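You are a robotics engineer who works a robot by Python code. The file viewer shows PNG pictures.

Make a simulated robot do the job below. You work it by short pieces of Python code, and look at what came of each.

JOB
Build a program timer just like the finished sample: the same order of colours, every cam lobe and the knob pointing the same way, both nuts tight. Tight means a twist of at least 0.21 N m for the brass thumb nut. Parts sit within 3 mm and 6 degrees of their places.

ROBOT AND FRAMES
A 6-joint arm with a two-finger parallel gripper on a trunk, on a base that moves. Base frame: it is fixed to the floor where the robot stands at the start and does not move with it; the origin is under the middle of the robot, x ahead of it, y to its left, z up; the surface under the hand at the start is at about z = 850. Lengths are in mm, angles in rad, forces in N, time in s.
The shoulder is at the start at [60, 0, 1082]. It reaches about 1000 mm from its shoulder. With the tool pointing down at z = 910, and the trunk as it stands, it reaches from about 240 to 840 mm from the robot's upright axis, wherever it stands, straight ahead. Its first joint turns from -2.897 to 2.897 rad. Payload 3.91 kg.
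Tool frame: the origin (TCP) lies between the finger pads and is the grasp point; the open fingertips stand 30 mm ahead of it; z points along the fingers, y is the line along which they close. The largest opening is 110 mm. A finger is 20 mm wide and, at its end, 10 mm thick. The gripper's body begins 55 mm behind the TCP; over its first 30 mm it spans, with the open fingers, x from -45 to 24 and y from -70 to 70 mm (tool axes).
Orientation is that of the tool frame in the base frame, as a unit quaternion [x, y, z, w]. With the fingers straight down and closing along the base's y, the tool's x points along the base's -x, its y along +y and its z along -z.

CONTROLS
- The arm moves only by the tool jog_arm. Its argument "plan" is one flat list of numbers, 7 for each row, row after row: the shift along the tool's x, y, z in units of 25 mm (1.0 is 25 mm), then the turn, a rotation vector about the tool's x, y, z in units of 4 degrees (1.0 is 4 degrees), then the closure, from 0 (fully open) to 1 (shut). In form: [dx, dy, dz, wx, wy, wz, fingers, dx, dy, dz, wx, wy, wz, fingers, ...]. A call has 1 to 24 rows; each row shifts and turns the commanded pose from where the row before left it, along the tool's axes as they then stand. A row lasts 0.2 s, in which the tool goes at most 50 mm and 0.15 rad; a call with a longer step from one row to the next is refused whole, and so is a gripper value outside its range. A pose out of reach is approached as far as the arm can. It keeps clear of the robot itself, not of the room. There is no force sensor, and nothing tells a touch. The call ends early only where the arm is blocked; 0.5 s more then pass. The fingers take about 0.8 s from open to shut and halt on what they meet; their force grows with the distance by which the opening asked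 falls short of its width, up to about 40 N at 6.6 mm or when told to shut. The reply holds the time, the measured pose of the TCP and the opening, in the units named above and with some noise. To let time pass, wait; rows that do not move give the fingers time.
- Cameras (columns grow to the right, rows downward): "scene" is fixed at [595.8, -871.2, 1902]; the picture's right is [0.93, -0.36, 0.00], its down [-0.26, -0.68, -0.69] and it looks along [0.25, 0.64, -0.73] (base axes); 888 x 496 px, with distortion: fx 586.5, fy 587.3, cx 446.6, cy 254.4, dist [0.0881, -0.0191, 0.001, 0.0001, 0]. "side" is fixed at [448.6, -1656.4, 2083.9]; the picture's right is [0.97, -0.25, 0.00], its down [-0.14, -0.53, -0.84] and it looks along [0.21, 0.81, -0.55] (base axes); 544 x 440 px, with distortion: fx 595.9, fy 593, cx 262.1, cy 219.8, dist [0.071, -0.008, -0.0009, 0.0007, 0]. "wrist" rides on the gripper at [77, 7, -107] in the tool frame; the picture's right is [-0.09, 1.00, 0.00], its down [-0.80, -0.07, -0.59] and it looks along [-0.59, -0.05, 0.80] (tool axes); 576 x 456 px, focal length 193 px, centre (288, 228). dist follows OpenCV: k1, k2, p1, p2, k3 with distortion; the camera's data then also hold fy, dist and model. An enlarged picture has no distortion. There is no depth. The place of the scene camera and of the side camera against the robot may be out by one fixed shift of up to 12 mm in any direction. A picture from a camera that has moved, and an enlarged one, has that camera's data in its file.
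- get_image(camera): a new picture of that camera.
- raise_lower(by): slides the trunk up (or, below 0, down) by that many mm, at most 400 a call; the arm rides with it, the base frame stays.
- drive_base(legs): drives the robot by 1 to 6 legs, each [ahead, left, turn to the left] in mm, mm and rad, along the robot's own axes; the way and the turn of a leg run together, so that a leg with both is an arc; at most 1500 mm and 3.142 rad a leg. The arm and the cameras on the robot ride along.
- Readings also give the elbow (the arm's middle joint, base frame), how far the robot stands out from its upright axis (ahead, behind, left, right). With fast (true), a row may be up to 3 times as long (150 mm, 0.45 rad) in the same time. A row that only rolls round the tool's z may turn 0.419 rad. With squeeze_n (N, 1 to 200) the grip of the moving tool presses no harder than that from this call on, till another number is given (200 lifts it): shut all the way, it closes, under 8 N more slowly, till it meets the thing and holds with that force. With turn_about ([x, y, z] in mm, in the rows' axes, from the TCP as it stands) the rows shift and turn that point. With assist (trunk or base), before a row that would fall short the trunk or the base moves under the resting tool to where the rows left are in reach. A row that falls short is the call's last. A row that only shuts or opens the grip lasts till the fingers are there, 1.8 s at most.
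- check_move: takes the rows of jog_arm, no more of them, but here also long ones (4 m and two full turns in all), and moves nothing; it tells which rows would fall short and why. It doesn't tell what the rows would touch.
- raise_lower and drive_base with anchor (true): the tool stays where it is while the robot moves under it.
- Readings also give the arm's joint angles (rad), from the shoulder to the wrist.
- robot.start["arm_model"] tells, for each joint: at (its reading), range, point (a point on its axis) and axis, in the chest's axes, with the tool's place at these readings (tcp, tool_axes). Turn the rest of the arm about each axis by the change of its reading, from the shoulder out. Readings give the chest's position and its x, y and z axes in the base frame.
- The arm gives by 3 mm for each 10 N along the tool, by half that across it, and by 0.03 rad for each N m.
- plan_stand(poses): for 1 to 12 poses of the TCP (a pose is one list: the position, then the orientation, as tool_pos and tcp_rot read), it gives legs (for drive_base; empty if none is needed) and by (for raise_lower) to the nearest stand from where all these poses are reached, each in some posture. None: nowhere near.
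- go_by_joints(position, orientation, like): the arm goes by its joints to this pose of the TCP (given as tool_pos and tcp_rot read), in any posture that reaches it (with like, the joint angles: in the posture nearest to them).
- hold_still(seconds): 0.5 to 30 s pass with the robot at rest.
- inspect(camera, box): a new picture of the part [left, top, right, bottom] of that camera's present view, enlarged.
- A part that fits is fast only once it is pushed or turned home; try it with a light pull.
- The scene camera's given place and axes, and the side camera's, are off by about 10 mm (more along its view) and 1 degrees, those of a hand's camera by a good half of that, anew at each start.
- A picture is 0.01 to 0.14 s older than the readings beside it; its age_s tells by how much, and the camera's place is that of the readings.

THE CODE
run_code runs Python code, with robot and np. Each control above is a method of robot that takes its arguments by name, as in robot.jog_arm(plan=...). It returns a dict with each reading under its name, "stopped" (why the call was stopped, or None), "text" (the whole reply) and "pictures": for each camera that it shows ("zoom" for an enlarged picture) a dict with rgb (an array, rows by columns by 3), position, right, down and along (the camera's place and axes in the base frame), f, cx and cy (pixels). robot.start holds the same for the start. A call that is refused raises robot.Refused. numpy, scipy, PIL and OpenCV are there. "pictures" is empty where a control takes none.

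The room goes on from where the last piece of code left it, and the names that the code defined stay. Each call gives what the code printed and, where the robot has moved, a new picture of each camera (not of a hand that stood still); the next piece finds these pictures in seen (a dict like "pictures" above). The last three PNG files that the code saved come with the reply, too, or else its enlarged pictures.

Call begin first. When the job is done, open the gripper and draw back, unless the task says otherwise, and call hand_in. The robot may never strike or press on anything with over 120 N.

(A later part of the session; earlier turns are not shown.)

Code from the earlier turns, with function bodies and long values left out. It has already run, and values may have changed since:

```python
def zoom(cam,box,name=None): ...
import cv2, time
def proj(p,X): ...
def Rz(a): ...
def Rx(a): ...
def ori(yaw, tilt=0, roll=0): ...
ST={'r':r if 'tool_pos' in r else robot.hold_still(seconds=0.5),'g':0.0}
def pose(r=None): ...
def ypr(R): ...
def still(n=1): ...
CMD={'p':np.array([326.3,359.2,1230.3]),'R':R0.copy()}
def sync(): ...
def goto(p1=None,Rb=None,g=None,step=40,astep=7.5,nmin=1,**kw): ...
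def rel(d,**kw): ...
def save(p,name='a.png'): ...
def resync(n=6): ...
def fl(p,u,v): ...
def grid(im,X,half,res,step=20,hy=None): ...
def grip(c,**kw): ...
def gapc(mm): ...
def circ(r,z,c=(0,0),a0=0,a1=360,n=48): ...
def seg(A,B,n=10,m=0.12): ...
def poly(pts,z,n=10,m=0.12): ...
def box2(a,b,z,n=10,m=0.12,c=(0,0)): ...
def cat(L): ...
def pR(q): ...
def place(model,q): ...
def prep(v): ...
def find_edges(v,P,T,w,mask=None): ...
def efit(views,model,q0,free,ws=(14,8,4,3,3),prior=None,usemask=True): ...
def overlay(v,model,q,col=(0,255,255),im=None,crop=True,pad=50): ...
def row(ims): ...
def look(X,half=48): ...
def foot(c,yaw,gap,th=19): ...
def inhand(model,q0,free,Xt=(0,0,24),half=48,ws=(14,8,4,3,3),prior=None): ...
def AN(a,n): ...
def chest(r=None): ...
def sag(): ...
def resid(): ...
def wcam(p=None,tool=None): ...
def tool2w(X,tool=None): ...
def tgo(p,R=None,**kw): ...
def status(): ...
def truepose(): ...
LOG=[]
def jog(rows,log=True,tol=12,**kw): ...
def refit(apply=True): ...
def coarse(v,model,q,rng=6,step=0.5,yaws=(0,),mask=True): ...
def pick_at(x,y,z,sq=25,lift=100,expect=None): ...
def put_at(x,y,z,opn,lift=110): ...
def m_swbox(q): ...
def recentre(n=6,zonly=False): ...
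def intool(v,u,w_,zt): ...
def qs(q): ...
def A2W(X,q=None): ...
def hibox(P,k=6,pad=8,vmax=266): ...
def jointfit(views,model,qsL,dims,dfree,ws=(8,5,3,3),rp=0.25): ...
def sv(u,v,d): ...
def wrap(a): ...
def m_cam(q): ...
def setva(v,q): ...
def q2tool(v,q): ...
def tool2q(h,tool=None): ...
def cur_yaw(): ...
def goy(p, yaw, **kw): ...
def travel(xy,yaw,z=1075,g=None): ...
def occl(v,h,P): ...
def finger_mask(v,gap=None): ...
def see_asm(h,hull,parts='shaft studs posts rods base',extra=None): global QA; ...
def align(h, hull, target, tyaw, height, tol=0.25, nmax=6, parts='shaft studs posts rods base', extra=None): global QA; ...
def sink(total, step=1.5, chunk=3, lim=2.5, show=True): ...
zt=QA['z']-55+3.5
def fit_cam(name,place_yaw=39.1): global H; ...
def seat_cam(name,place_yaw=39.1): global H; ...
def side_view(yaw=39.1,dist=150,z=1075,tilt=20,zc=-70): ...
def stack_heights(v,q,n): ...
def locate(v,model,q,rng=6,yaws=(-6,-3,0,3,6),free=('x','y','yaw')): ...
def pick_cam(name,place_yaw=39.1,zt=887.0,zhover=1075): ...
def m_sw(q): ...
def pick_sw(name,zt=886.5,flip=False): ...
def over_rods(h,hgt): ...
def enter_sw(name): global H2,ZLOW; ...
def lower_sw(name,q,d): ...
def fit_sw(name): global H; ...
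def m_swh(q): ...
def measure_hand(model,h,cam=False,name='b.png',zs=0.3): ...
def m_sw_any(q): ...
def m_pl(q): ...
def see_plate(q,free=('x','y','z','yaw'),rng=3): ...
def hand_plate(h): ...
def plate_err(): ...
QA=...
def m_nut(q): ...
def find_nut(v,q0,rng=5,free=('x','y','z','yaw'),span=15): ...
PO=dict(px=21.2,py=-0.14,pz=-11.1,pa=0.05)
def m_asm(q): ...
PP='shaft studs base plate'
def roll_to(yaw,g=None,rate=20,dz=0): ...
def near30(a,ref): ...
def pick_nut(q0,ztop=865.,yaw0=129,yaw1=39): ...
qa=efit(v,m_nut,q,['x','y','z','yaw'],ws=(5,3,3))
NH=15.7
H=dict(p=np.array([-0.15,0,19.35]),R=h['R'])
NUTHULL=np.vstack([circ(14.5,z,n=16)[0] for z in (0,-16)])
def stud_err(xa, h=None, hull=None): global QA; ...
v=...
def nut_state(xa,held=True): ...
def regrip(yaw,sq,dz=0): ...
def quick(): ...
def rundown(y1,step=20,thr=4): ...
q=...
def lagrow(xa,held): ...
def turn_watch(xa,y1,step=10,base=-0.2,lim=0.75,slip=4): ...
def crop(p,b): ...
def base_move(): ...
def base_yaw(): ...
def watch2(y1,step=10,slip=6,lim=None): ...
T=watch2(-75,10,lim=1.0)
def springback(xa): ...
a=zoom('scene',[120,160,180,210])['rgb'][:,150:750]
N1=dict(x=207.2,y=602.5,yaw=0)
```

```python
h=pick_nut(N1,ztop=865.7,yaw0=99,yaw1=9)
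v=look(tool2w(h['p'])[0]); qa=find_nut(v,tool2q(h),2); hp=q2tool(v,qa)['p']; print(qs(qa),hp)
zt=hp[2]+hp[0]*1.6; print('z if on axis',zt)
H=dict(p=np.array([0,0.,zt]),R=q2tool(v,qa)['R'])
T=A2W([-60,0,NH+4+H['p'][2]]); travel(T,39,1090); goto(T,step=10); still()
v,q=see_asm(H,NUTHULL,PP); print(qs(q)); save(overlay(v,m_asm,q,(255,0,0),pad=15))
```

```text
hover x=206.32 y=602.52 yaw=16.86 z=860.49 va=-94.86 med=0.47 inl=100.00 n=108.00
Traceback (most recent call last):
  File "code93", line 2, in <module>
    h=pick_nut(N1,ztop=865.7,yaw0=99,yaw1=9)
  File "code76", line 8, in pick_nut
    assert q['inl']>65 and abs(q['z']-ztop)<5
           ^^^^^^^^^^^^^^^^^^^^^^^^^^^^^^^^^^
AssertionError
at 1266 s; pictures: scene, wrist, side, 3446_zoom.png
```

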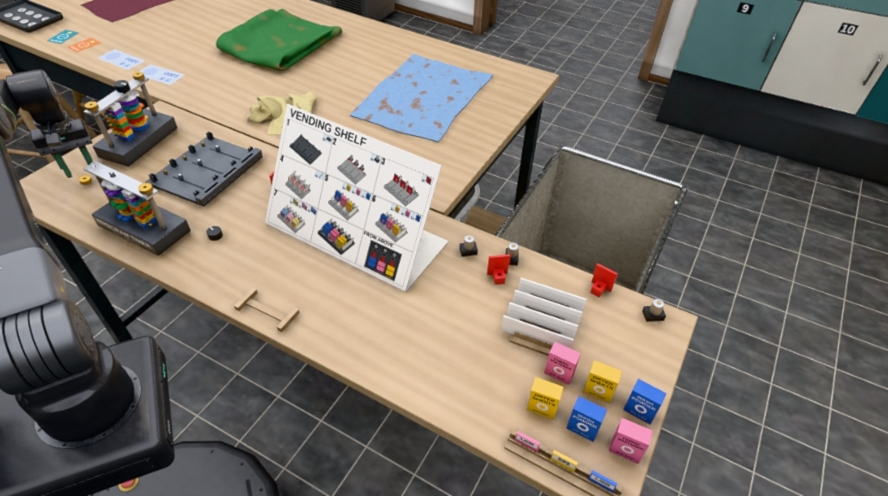

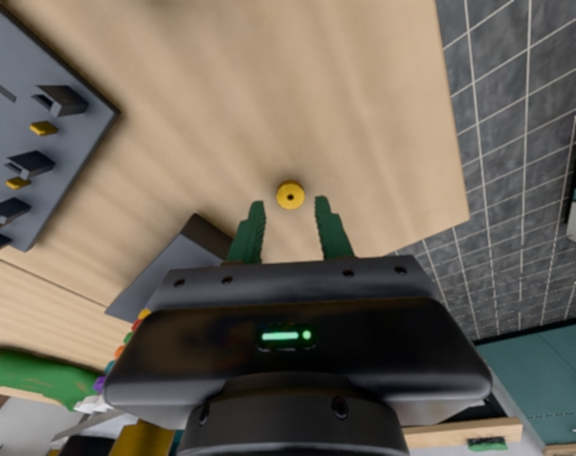

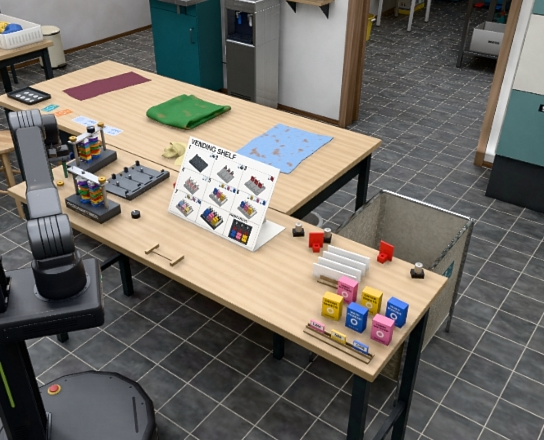

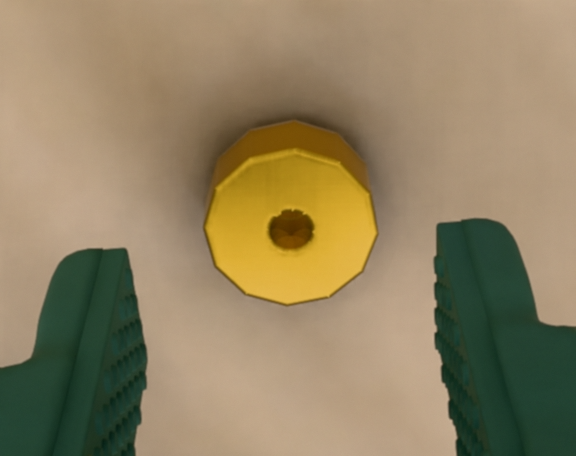

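```python
status(); print(np.array([l[2]-l[0] for l in LOG[-8:]]).T)
for d in (6,-6,6,-6): rel([0,0,d],nmin=2); rel([0,0,0.0]); print(resid()[0]); LOG.append([CMD['p'].copy(),CMD['R'].copy(),*pose()])
recentre(6); still(); c=look([206.3,602.5,860]); q=find_nut(c,dict(x=206.3,y=602.5,z=864,yaw=17),span=0); print(qs(q)); save(overlay(c,m_nut,q,(0,0,255)))
```

```text
t 1266.0 true [207.2 602.5 910. ] [99. -0.  0.] sag [0. 0. 0.] res [1.8 2.9 3. ] gap 41.9 q7 -0.03
[[ 0.26  0.46 -0.26  2.9   2.8   2.5   2.5   1.9 ]
 [ 2.11  0.41  0.1   2.2   2.3   1.7   1.6   2.9 ]
 [-0.4  -1.1   3.4   0.8   1.    2.    2.    2.6 ]]
[2.  2.5 4.4]
[1.  2.  2.9]
[1.7 0.9 3.9]
[2.2 1.9 2. ]
recentre [1.95 1.95 2.75]
x=208.41 y=604.76 z=863.86 yaw=16.83 va=-99.83 med=0.51 inl=94.00 n=108.00
at 1271 s; pictures: scene, wrist, side, a.png
```

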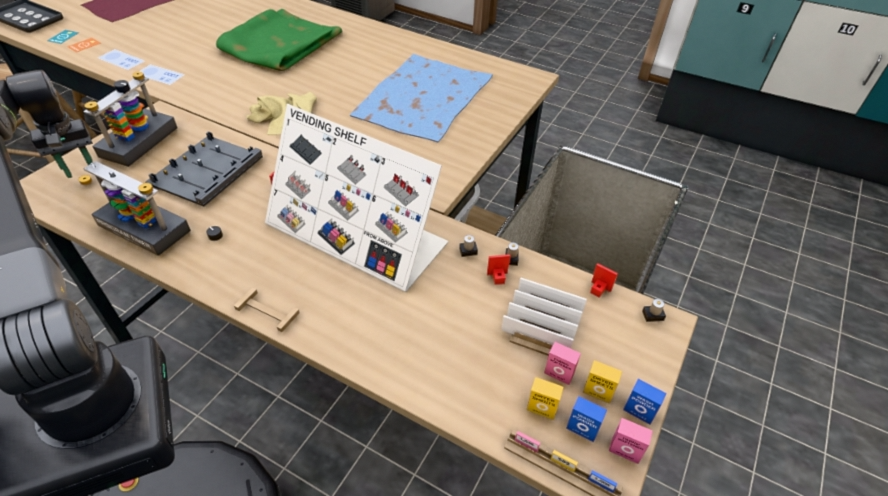

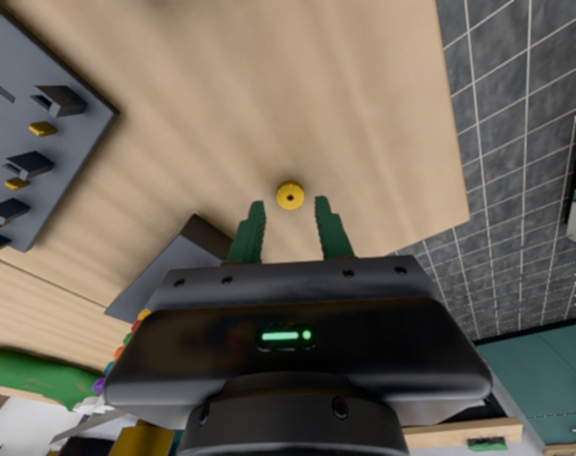

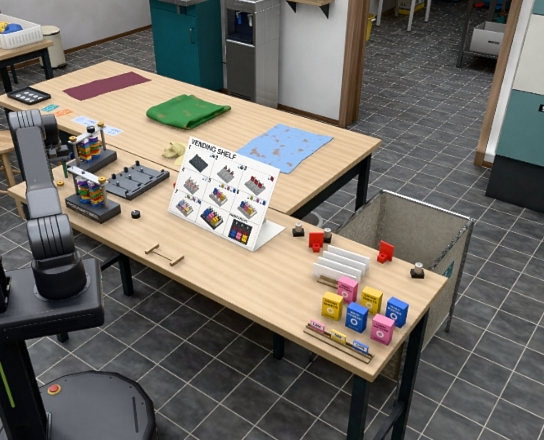

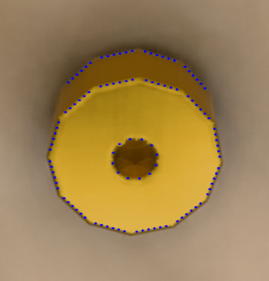

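```python
goto([q['x'],q['y'],884.5],ori(near30(q['yaw'],99)),step=6); still()
c=look([q['x'],q['y'],860]); q=find_nut(c,q,3,span=0); h=q2tool(c,q); print('at',qs(q),h['p'],resid()[0])
assert np.abs(h['p'][:2]).max()<4
print(grip(1,squeeze_n=12)); grip(gapc(36)); roll_to(cur_yaw()-90); print(grip(1,squeeze_n=25)); still()
rel([0,0,12],step=6); rel([0,0,40]); still()
v=look(tool2w([0,0,20])[0]); P=tool2w([0,0,19.5])[0]; qa=find_nut(v,dict(x=P[0],y=P[1],z=P[2],yaw=cur_yaw()),2); hp=q2tool(v,qa)['p']; print(qs(qa),hp)
zt=hp[2]+hp[0]*1.6; print('z if on axis',zt); im=overlay(v,m_nut,qa,(0,0,255))
H=dict(p=np.array([0,0.,zt]),R=q2tool(v,qa)['R'])
QA.update(x=317.8,y=389.3,z=1018.)
T=A2W([-60,0,NH+6+H['p'][2]]); travel(T,39,1090); goto(T,step=10); still()
v,q=see_asm(H,NUTHULL,PP); print(qs(q)); save(row([im,overlay(v,m_asm,q,(255,0,0),pad=15)]))
```

```text
at x=207.99 y=604.45 z=864.56 yaw=17.22 va=-93.86 med=0.40 inl=84.00 n=108.00 [ 0.18  0.49 19.94] [ 1.49 -0.26 -0.4 ]
26.5
25.9
x=208.50 y=604.82 z=916.11 yaw=16.70 va=176.14 med=0.41 inl=75.00 n=108.00 [-0.1   0.04 20.39]
z if on axis 20.228959483120367
x=320.43 y=391.95 z=1016.59 yaw=-51.55 rx=-0.54 ry=-0.21 med=0.38 inl=140.00 n=284.00
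at 1285 s; pictures: scene, wrist, side, a.png
```

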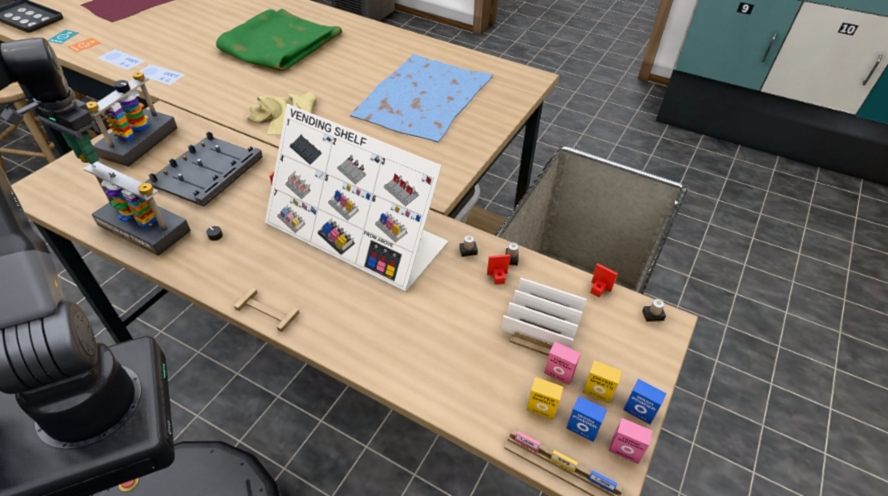

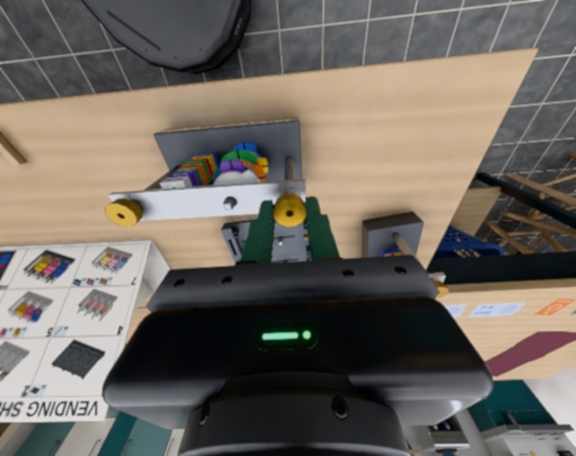

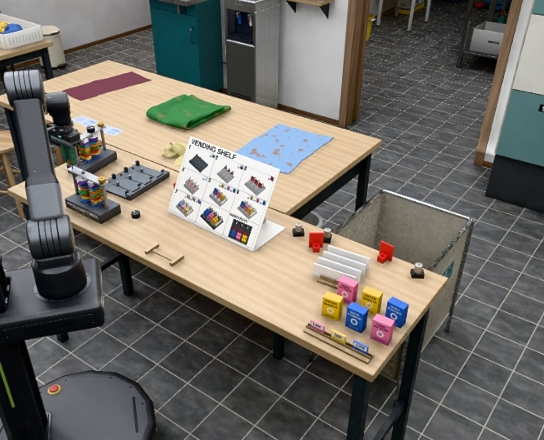

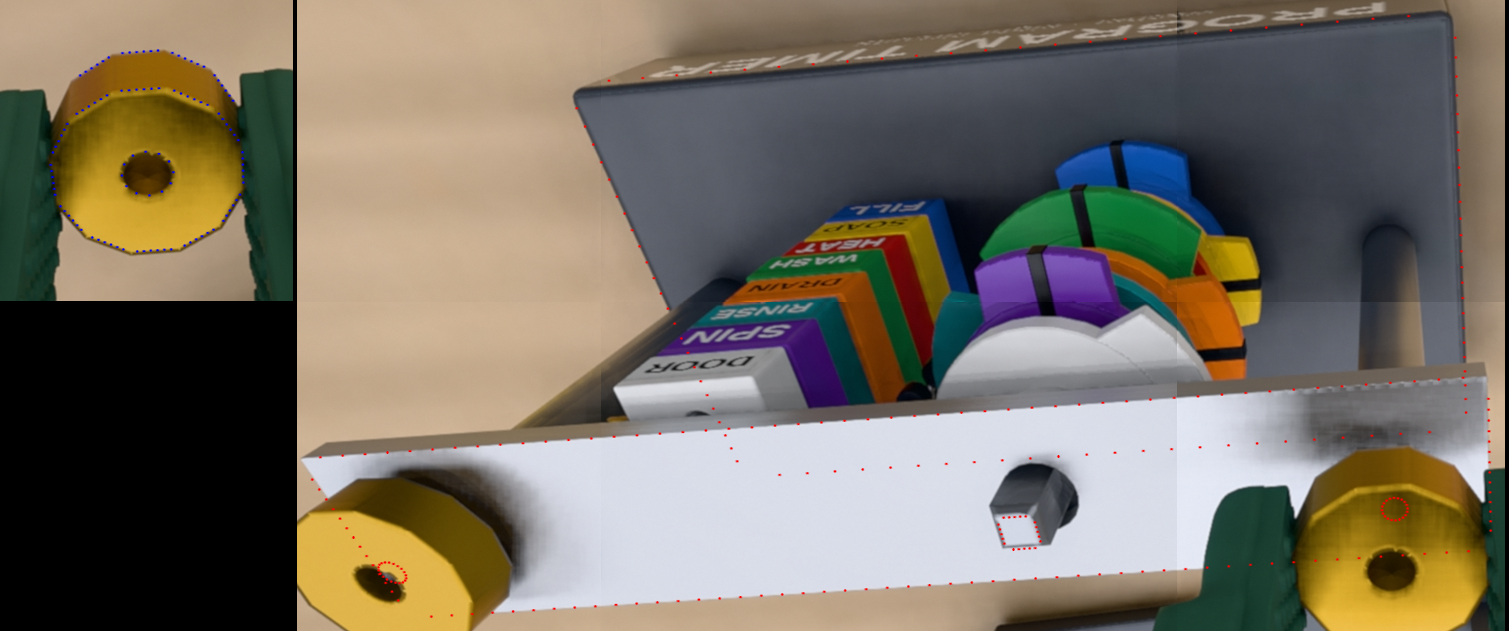

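```python
RNUT=np.vstack([circ(15.5,z,(104,0),n=16)[0] for z in (5,-11)])
def see2(h,hull,parts,extra):
    qq={**QA,'parts':parts}; v=hibox(place(m_asm,qq)[0]); m=occl(v,h,hull).astype(np.uint8)
    for E in extra: cv2.fillConvexPoly(m,cv2.convexHull(proj(v,A2W(E)).astype(np.int32)),1)
    v['mask']=m>0; return v
_m_asm3=m_asm
def m_asm(q):
    P,T=_m_asm3(q)
    if 'plate' in q.get('parts',''):   # drop the base's far edge and the ends' far halves, which the plate hides
        k=~((P[:,2]<-100)&(P[:,1]*FARSIDE>8)); return P[k],T[k]
    return P,T
FARSIDE=1
QA.update(x=320,y=391.5,z=1017,yaw=-51.2); VV=[];QQ=[]
for X in ([-30,38,52],[10,45,60]):
    goto(A2W(X),step=10); still(); v=see2(H,NUTHULL,PP,[RNUT]); q=coarse(v,m_asm,{**QA,'parts':PP},rng=3,step=.25,yaws=(-.5,0,.5)); VV.append(v); QQ.append({k:q[k] for k in ('x','y','z','yaw','parts')})
dims,QQ=jointfit(VV,m_asm,QQ,PO,list(PO),ws=(12,8,5,3,3)); print(qs(dims)); [print(qs(q)) for q in QQ]
save(overlay(VV[0],m_asm,{**QQ[0],**dims},(255,0,0),pad=15))
```

```text
median res 0.20903296372228497
px=21.26 py=0.43 pz=-11.29 pa=-0.36
rx=-0.15 ry=-0.19 x=320.04 y=390.12 z=1016.49 yaw=-51.09
rx=-0.15 ry=-0.17 x=319.56 y=390.57 z=1017.00 yaw=-51.10
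at 1289 s; pictures: scene, wrist, side, a.png
```

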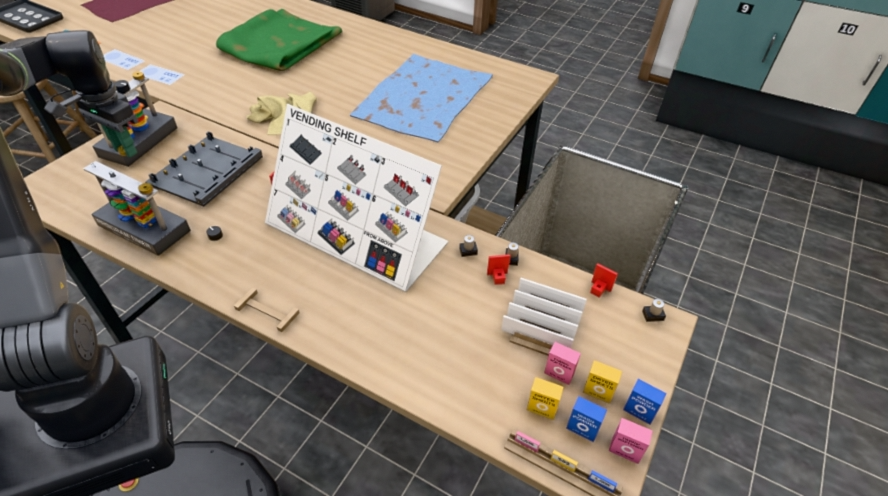

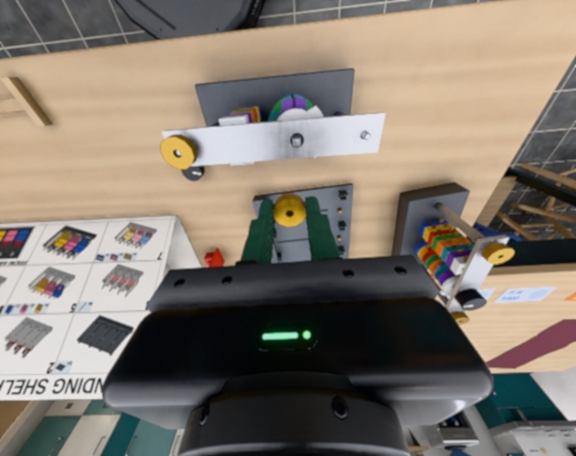

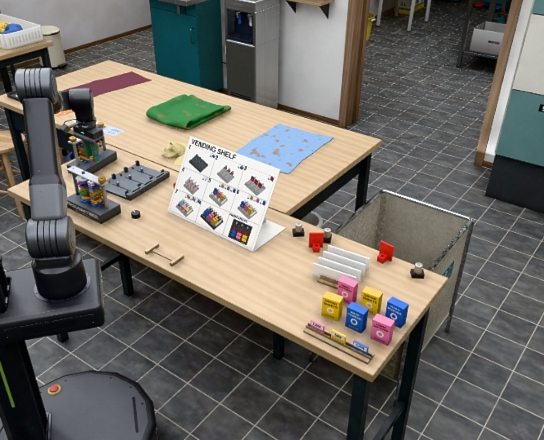

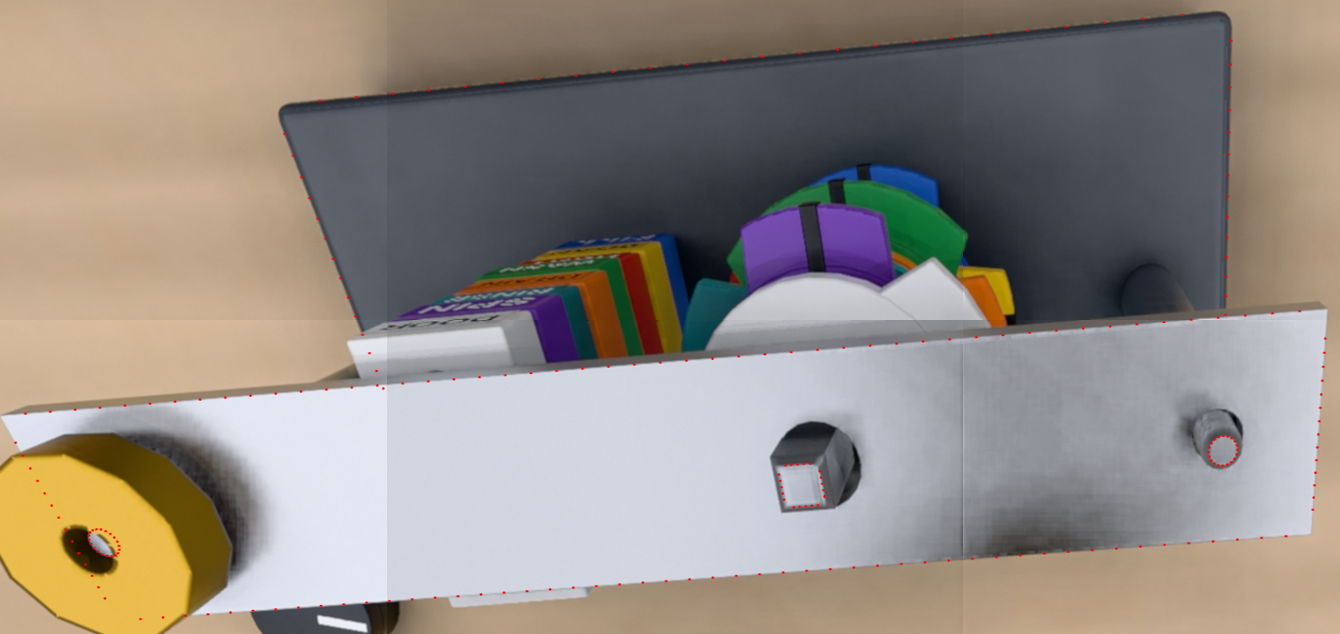

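```python
PO.update({k:dims[k] for k in PO}); QA={k:QQ[1][k] for k in ('x','y','z','yaw')}
_see=see_asm
def see_asm(h,hull,parts='shaft studs posts rods base',extra=None):
    global FARSIDE
    C=(wcam()['position']-[QA['x'],QA['y'],0])@Rz(QA['yaw']); FARSIDE=1 if C[1]<-25 else -1 if C[1]>25 else 0
    return _see(h,hull,parts,(extra or [])+EXTRA)
EXTRA=[RNUT]
goto(A2W([-60,0,NH+12+H['p'][2]]),step=15); goto(A2W([-60,0,NH+3+H['p'][2]]),step=4)
v,q,e=align(H,NUTHULL,(-60,0,0),None,NH+2,tol=0.45,nmax=7,parts=PP)
assert np.hypot(*e[:2])<0.9
ent=[]
for k,d in enumerate([2,2,2,2,1,1,1,1,1]):
    rel([0,0,-d],step=1,log=False); still(); v,q,s,sw=stud_err(-60,H,NUTHULL); en_=H['p'][2]+NH-s[2]; ent.append((CMD['p'][2],en_)); print(k,round(CMD['p'][2],1),'stud in tool',s,'entered',round(en_,2),'res',resid()[0],q['inl'])
    if k==2: rel([sw[0]*.7,sw[1]*.7,0],log=False)
    if (ent[0][0]-ent[-1][0])-(ent[-1][1]-ent[0][1])>1.6: break
rot,hz,c,n=quick(); print(rot,hz)
save(row([overlay(c,m_nut,n,(0,0,255)),zoom('scene',[62,135,122,185])['rgb'][:,150:750]]))
```

```text
align 0 err [-0.01  0.54 -1.28] yaw 0 | asm [ 319.55  391.03 1016.93  -51.1    -0.17   -0.2 ] 153 0.12
align 1 err [-0.49 -0.1  -0.16] yaw 0 | asm [ 319.05  390.94 1016.76  -51.1    -0.16   -0.19] 153 0.12
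align 2 err [ 0.36 -0.23 -0.47] yaw 0 | asm [ 319.51  390.72 1016.45  -51.1    -0.17   -0.2 ] 155 0.13
0 1052.7 stud in tool [ 0.49 -0.07 35.3 ] entered 0.63 res [ 0.23 -0.62 -0.05] 151
1 1050.7 stud in tool [ 0.32  0.3  34.19] entered 1.74 res [-0.17 -1.12  0.45] 151
2 1048.7 stud in tool [-0.19  0.04 31.16] entered 4.77 res [-0.07 -1.52  0.85] 149
3 1046.7 stud in tool [-0.21  0.32 29.39] entered 6.54 res [ 0.14 -1.23 -0.15] 152
4 1045.7 stud in tool [-0.21  0.31 29.44] entered 6.49 res [ 0.14 -1.23  0.95] 152
5 1044.7 stud in tool [ 0.1   0.37 28.3 ] entered 7.63 res [-0.66 -0.83  1.45] 151
6 1043.7 stud in tool [ 0.22  0.12 27.08] entered 8.85 res [-0.26 -1.63  0.35] 151
7 1042.7 stud in tool [ 0.15  0.12 27.06] entered 8.86 res [-0.26 -1.73  1.35] 152
3.548596664383787 [ 0.12  0.04 19.85]
at 1304 s; pictures: scene, wrist, side, a.png
```

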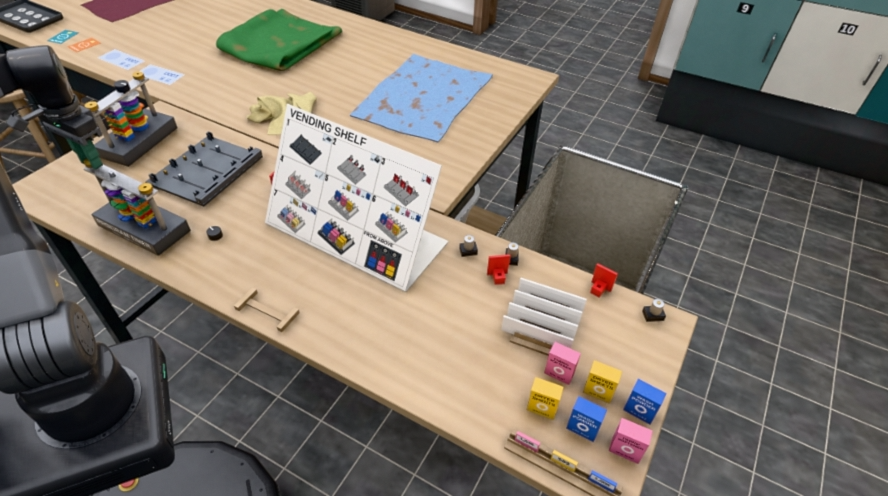

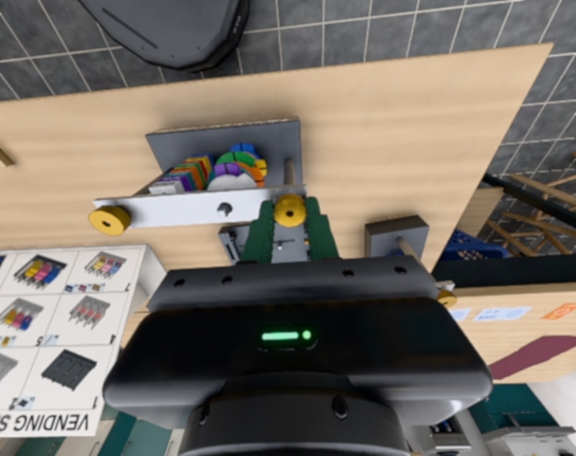

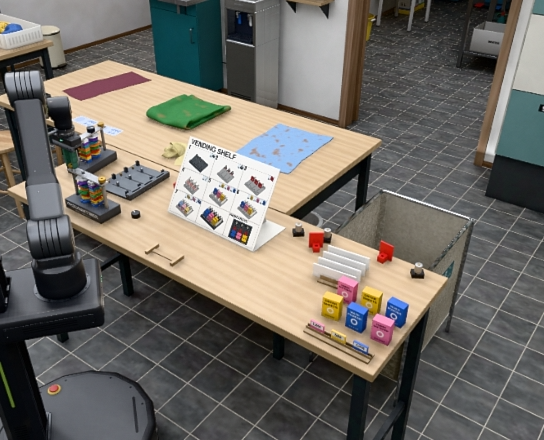

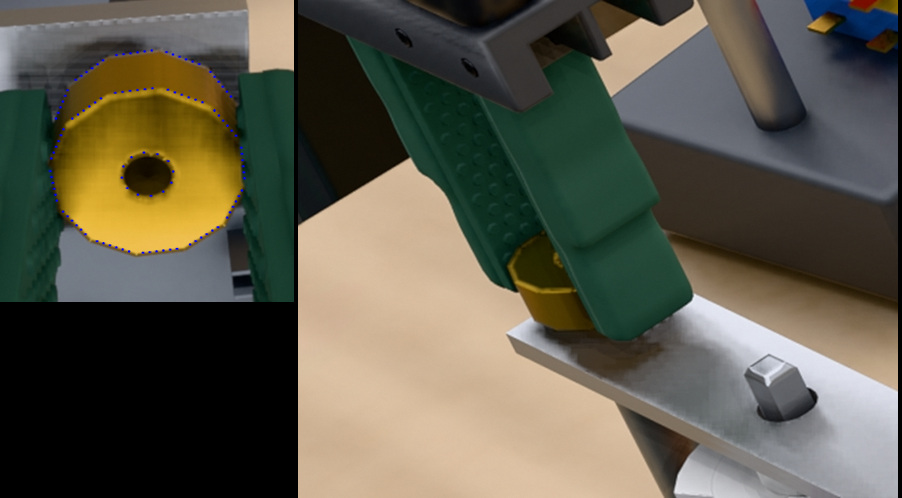

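```python
print(ST['r']['joint angles'])
TOT=0
def stroke(y1,step=45,dzr=0.75/360):
    global TOT
    y=cur_yaw(); y=y+360 if y<-125 else y; out=[]; r0=quick()[0]
    while y>y1+1e-6:
        d=min(step,y-y1); y-=d; roll_to(y,rate=8,dz=-d*dzr); still(); rot=quick()[0]; dr=(rot-r0+10)%30-10; r0=rot; TOT+=d-dr; r=resid()[1][2]
        out.append(f"{y:.0f}: rot{rot:.1f} g{ST['r']['finger_gap']} r{r:.2f}")
        if dr>9.5 and len(out)>1: print(' | '.join(out),'TOT',TOT); return True
    print(' | '.join(out),'TOT',round(TOT)); return False
stop=stroke(-66,35)
for k in range(4):
    if stop: break
    print(regrip(249,25,dz=0.15 if k else 0.6),end=' '); stop=stroke(-66,35)
    s=stud_err(-60,H,NUTHULL)[2]; print('stud',s,resid()[0])
print(base_move()); save(zoom('scene',[62,135,122,185])['rgb'][:,150:750])
```

```text
[-1.597, 0.721, 0.0, 1.253, -0.002, 1.161, 0.925]
4: rot6.1 g25.3 r0.01 | -31: rot6.5 g25.3 r-0.58 | -66: rot6.4 g25.3 r-0.33 TOT 102
25.7  TOT 102
stud [ 0.33 -0.13 26.05] [-1.46 -0.73  0.87]
27.0  TOT 102
stud [ 2.38  2.54 23.24] [-1.56 -0.83  0.62]
26.8  TOT 102
stud [ 6.39  3.77 22.38] [-0.86 -1.33 -0.13]
26.6  TOT 102
stud [ 5.98  4.64 21.9 ] [-1.86 -1.53 -0.68]
(array([-1.48,  0.55], dtype=float32), array([-1.2 ,  0.14], dtype=float32))
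at 1325 s; pictures: scene, wrist, side, a.png
```

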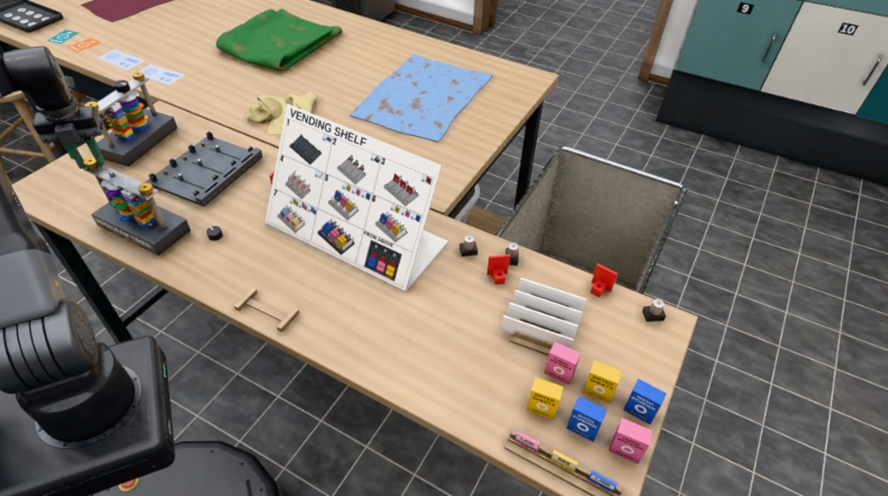

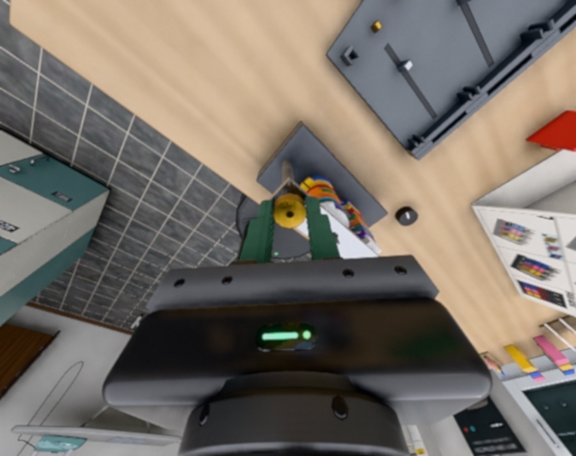

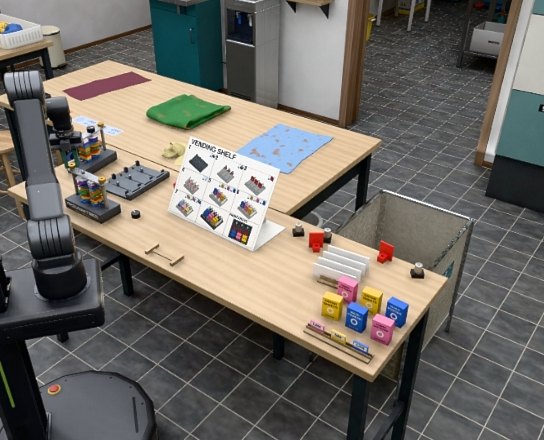

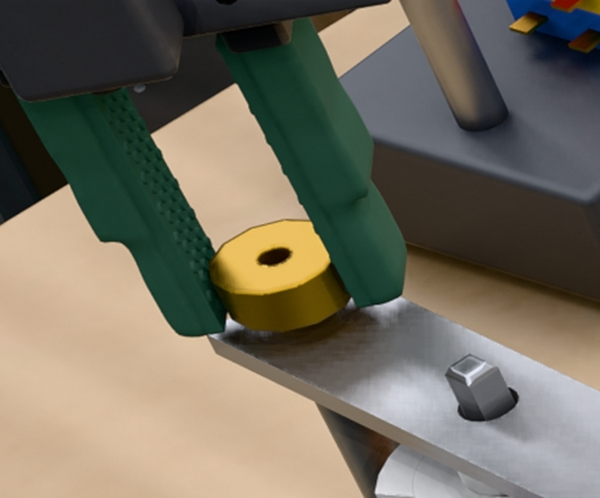

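```python
still(); print(ST['r']['text']); print(ypr(pose()[1]),ypr(CMD['R']),resid(),QA)
```

```text
time_s: 1325.5
tool_pos: [279.7, 436.3, 1042.8]
tcp_rot: [0.734, 0.679, 0.009, 0.005]
finger_gap: 26.6
joint angles: [-1.609, 0.721, 0.0, 1.264, -0.026, 1.152, -3.011]
elbow: [223.6, 118.0, 1438.9]
trunk travel left (down, up): [-497.0, 43.0]
robot x, y, heading: [170.7, -123.5, 0.005]
stands out: [280.0, 280.0, 664.0, 280.0]
chest position: [173.2, -123.4, 1082.2]
chest axes: [[1.0, 0.0032, -0.0001], [-0.0032, 1.0, -0.0022], [0.0001, 0.0022, 1.0]]
[-94.45  -0.37   1.12] [-111.   -0.    0.] (array([-1.86, -1.53, -0.68]), array([ 0.11, -1.18, 16.54])) {'x': np.float64(327.330972553577), 'y': np.float64(396.40841872571235), 'z': np.float64(1021.7062863089291), 'yaw': np.float64(-49.091338136898194)}
at 1326 s; pictures: scene, wrist, side
```

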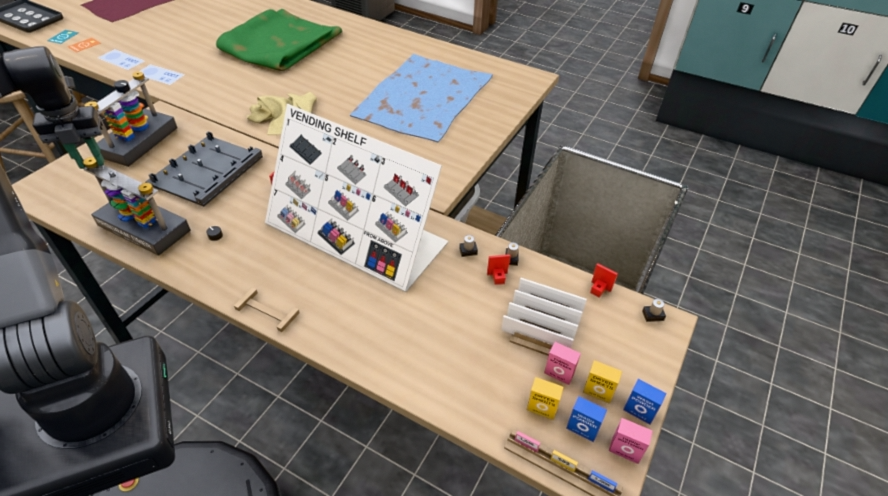

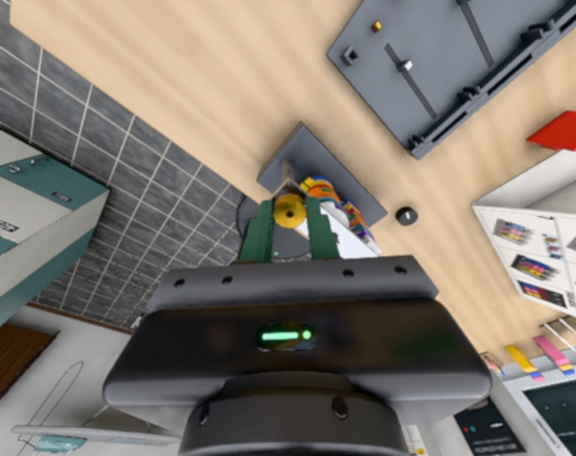

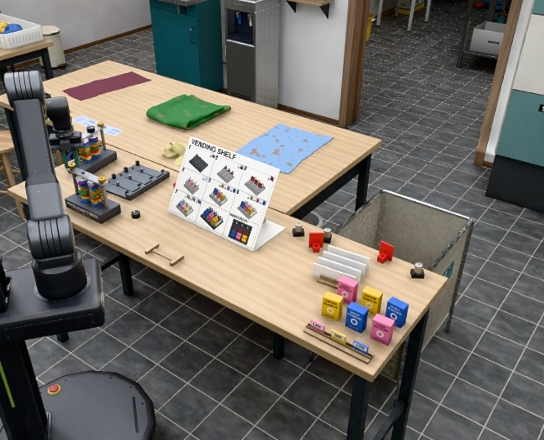

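```python
sync(); jog([[0,0,0,0,0,0,gapc(40)]],log=False); still(); sync(); LOG.clear()
rel([0,0,35],step=8,log=False)
_cy=lambda: ypr(CMD['R'])[0]
def cur_yaw():
    y=_cy(); j=ST['r']['joint angles']; ref=np.degrees(-j[0]-j[6]); return ref+wrap(y-ref)
def roll_to(yaw,g=None,rate=20,dz=0):
    d=yaw-cur_yaw(); assert abs(ST['r']['joint angles'][6]-np.radians(d))<2.95,'roll limit'
    n=max(1,int(np.ceil(abs(d)/rate))); r=jog([[0,0,-dz/25/n,0,0,-d/n/4,ST['g'] if g is None else g]]*n,log=False)
    assert np.abs(resid()[1]).max()<4,resid(); return r
print(cur_yaw()); roll_to(200); still(); sync(); goto(CMD['p'],ori(200),log=False)
P0=CMD['p'].copy()
for k,(yaw,d) in enumerate([(170,[15,10,5]),(140,[-15,-10,10]),(110,[20,-20,5]),(80,[-15,15,0]),(50,[0,-20,10]),(80,[20,10,0]),(110,[-20,0,10]),(80,[10,-15,5]),(60,[-10,10,10]),(39,[0,0,0])]): goto(P0+d,ori(yaw))
refit(); goto(CMD['p'],ori(39)); QA=dict(x=319.,y=390.,z=1017.,yaw=-51.1); still()
LNUT=np.vstack([circ(15.5,z,(-60,0),n=16)[0] for z in (8,-11)]); EXTRA=[RNUT,LNUT]
v,q=see_asm(None,None,PP); print(qs(q)); QA={k:q[k] for k in ('x','y','z','yaw')}; status(); save(overlay(v,m_asm,q,(255,0,0),pad=15))
```

```text
265.5449090953051
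refit [ 0.75 -0.16  0.45  0.08 -0.07 -0.11] rms [0.92 0.51 0.83] 10 10
x=319.08 y=391.01 z=1017.57 yaw=-50.94 rx=0.09 ry=0.01 med=0.15 inl=158.00 n=240.00
t 1343.7 true [ 277.76  436.95 1079.05] [39. -0.  0.] sag [0. 0. 0.] res [-0.86 -0.05 -0.85] gap 39.7 q7 0.927
at 1344 s; pictures: scene, wrist, side, a.png
```

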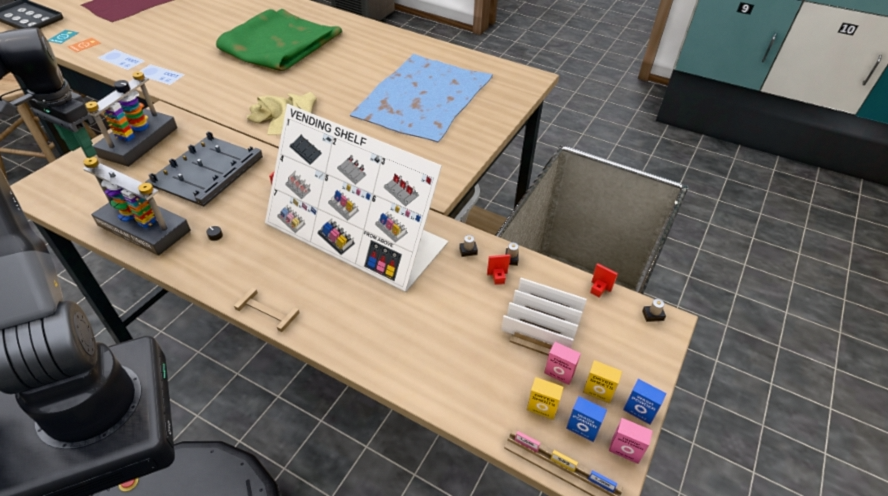

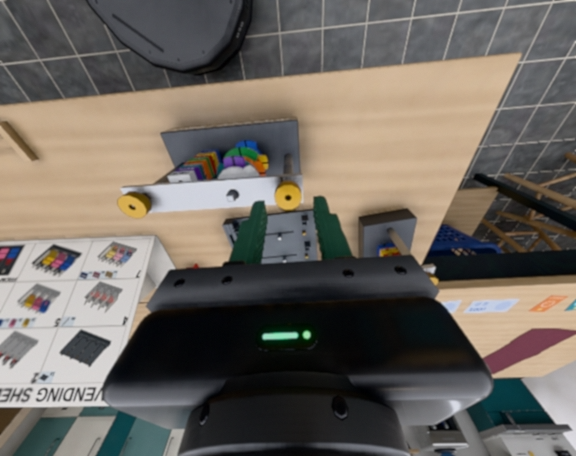

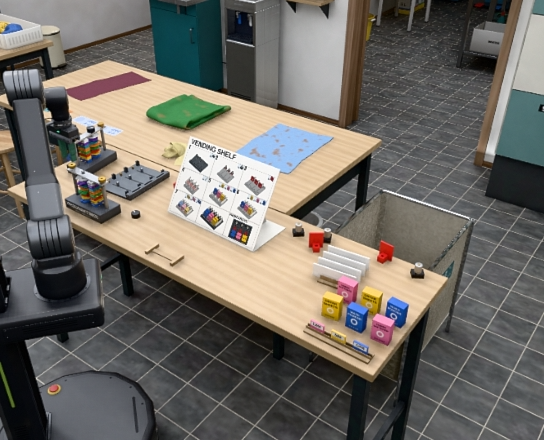

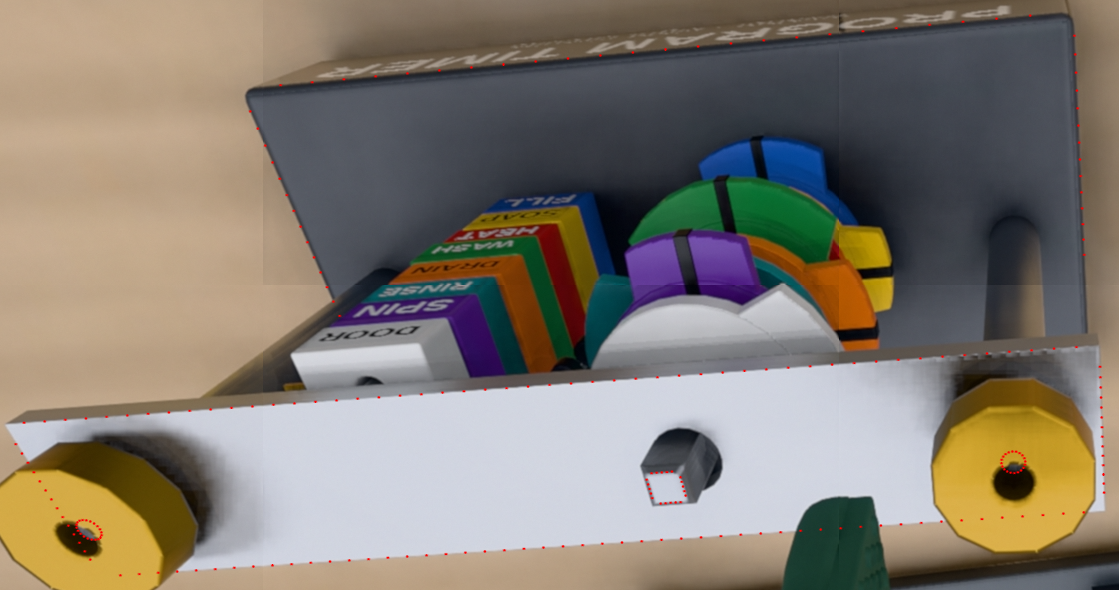

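```python
H0=dict(p=np.zeros(3),R=np.eye(3)); TINY=np.array([[0,0,0],[.1,0,0],[0,.1,0.]])
def centre_on(xa,hgt):
    goto(A2W([xa,0,hgt+15]),step=10); goto(A2W([xa,0,hgt+0.5]),step=4)
    return align(H0,TINY,(xa,0,0),None,hgt,tol=0.45,nmax=6,parts=PP)
centre_on(-60,26.5)
H=dict(p=np.array([0,0,20.]),R=np.eye(3))
def stroke(y1,step=45,dzr=0.75/360):
    global TOT
    y=cur_yaw(); out=[]; r0=quick()[0]
    while y>y1+1e-3:
        d=min(step,y-y1); y-=d; roll_to(y,rate=8,dz=-d*dzr); still(); rot=quick()[0]; dr=(rot-r0+10)%30-10; r0=rot; TOT+=d-dr; r=resid()[1][2]
        out.append(f"{y:.0f}: rot{rot:.1f} g{ST['r']['finger_gap']} r{r:.2f}")
        if dr>9.5 and len(out)>1: print(' | '.join(out),'TOT',TOT); return True
    print(' | '.join(out),'TOT',round(TOT)); return False
for k in range(2):
    print(regrip(249,25,dz=0.1),end=' '); stop=stroke(-66,35)
    s=stud_err(-60,H,NUTHULL)[2]; print('stud',s,resid()[0])
    if stop: break
print(base_move()); save(zoom('scene',[62,135,122,185])['rgb'][:,150:750])
```

```text
align 0 err [-0.32  0.65 -0.79] yaw 0 | asm [ 318.7   391.65 1017.22  -50.91   -0.2     0.07] 140 0.28
align 1 err [ 0.14 -0.16 -1.47] yaw 0 | asm [ 318.83  391.44 1016.62  -50.94   -0.21   -0.01] 139 0.22
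align 2 err [-0.13  0.31  0.57] yaw 0 | asm [ 318.77  391.84 1017.53  -50.97    0.09   -0.05] 151 0.15
25.2 214: rot-5.6 g25.2 r0.08 | 179: rot-6.1 g25.2 r-0.03 | 144: rot-5.9 g25.2 r-0.11 | 109: rot-6.0 g25.2 r-0.04 | 74: rot-5.8 g25.2 r-0.10 | 39: rot-5.9 g25.2 r0.05 | 4: rot-6.0 g25.2 r-0.22 | -31: rot-7.1 g25.2 r-0.10 | -66: rot-6.3 g25.2 r-0.08 TOT 418
stud [-0.63  0.59 23.52] [-0.87  0.27 -0.84]
25.4 214: rot7.9 g25.3 r-0.03 | 179: rot8.0 g25.3 r0.08 | 144: rot8.0 g25.3 r-0.11 | 109: rot8.4 g25.3 r-0.04 | 74: rot8.3 g25.3 r0.06 | 39: rot8.1 g25.3 r-0.21 | 4: rot7.9 g25.3 r0.13 | -31: rot8.1 g25.3 r0.04 | -66: rot8.2 g25.3 r0.08 TOT 732
stud [-0.67 -0.48 24.2 ] [-0.77  0.17  0.11]
(array([-1.37,  0.27], dtype=float32), array([-1.25, -0.12], dtype=float32))
at 1393 s; pictures: scene, wrist, side, a.png
```

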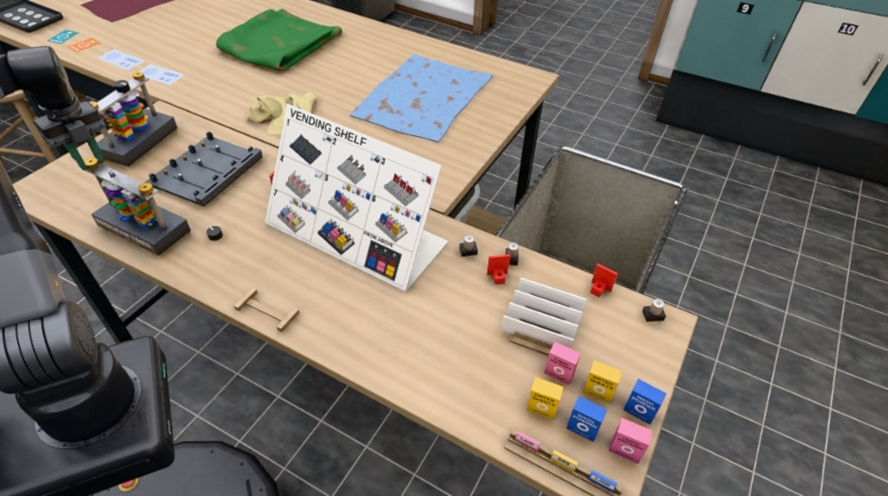

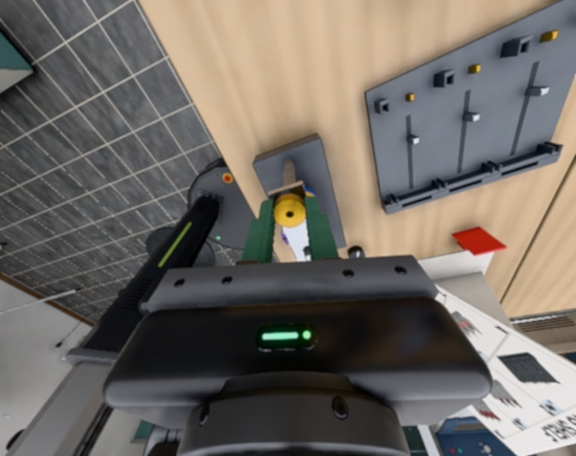

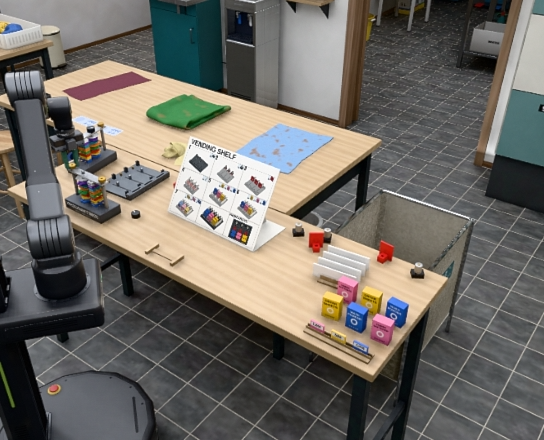

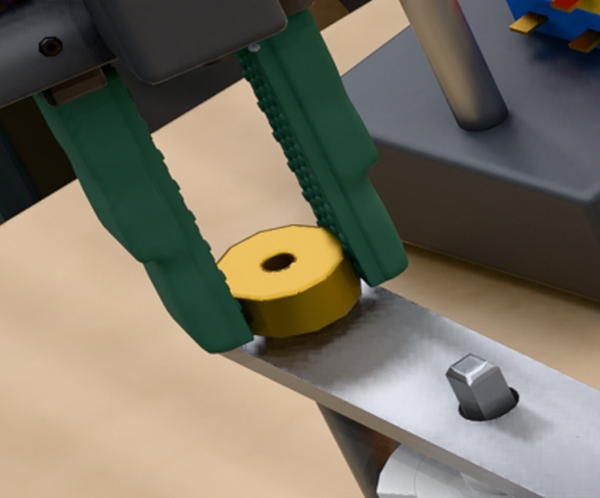

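```python
for k in range(2):
    print(regrip(249,25,dz=0.4),end=' '); stop=stroke(-66,35 if k==0 else 21)
    print(resid()[0])
    if stop: break
print(base_move()); save(zoom('scene',[62,135,122,185])['rgb'][:,150:750])
```

```text
25.2 214: rot-7.3 g25.1 r0.19 | 179: rot-7.1 g25.1 r-0.15 | 144: rot-7.3 g25.1 r0.11 | 109: rot-7.1 g25.1 r0.22 | 74: rot-6.9 g25.1 r-0.10 | 39: rot-7.2 g25.1 r-0.21 | 4: rot-7.2 g25.1 r-0.10 | -31: rot-7.1 g25.1 r-0.21 | -66: rot-7.2 g25.1 r-0.17 TOT 1047
[-1.07 -0.93  0.67]
25.3 228: rot7.9 g25.3 r-0.10 | 207: rot8.0 g25.3 r0.07 | 186: rot7.6 g25.3 r-0.16 | 165: rot7.7 g25.3 r-0.17 | 144: rot8.0 g25.3 r-0.25 | 123: rot8.2 g25.3 r-0.13 | 102: rot8.6 g25.3 r-0.07 | 81: rot8.3 g25.3 r-0.08 | 60: rot7.8 g25.3 r-0.16 | 39: rot7.9 g25.3 r-0.10 | 18: rot7.0 g25.3 r0.19 | -3: rot8.2 g25.3 r0.02 | -24: rot7.5 g25.3 r-0.24 | -45: rot8.0 g25.3 r0.08 | -66: rot7.8 g25.3 r0.18 TOT 1362
[ 0.23 -0.13  0.93]
(array([-1.37,  0.11], dtype=float32), array([-1.35, -0.2 ], dtype=float32))
at 1443 s; pictures: scene, wrist, side, a.png
```

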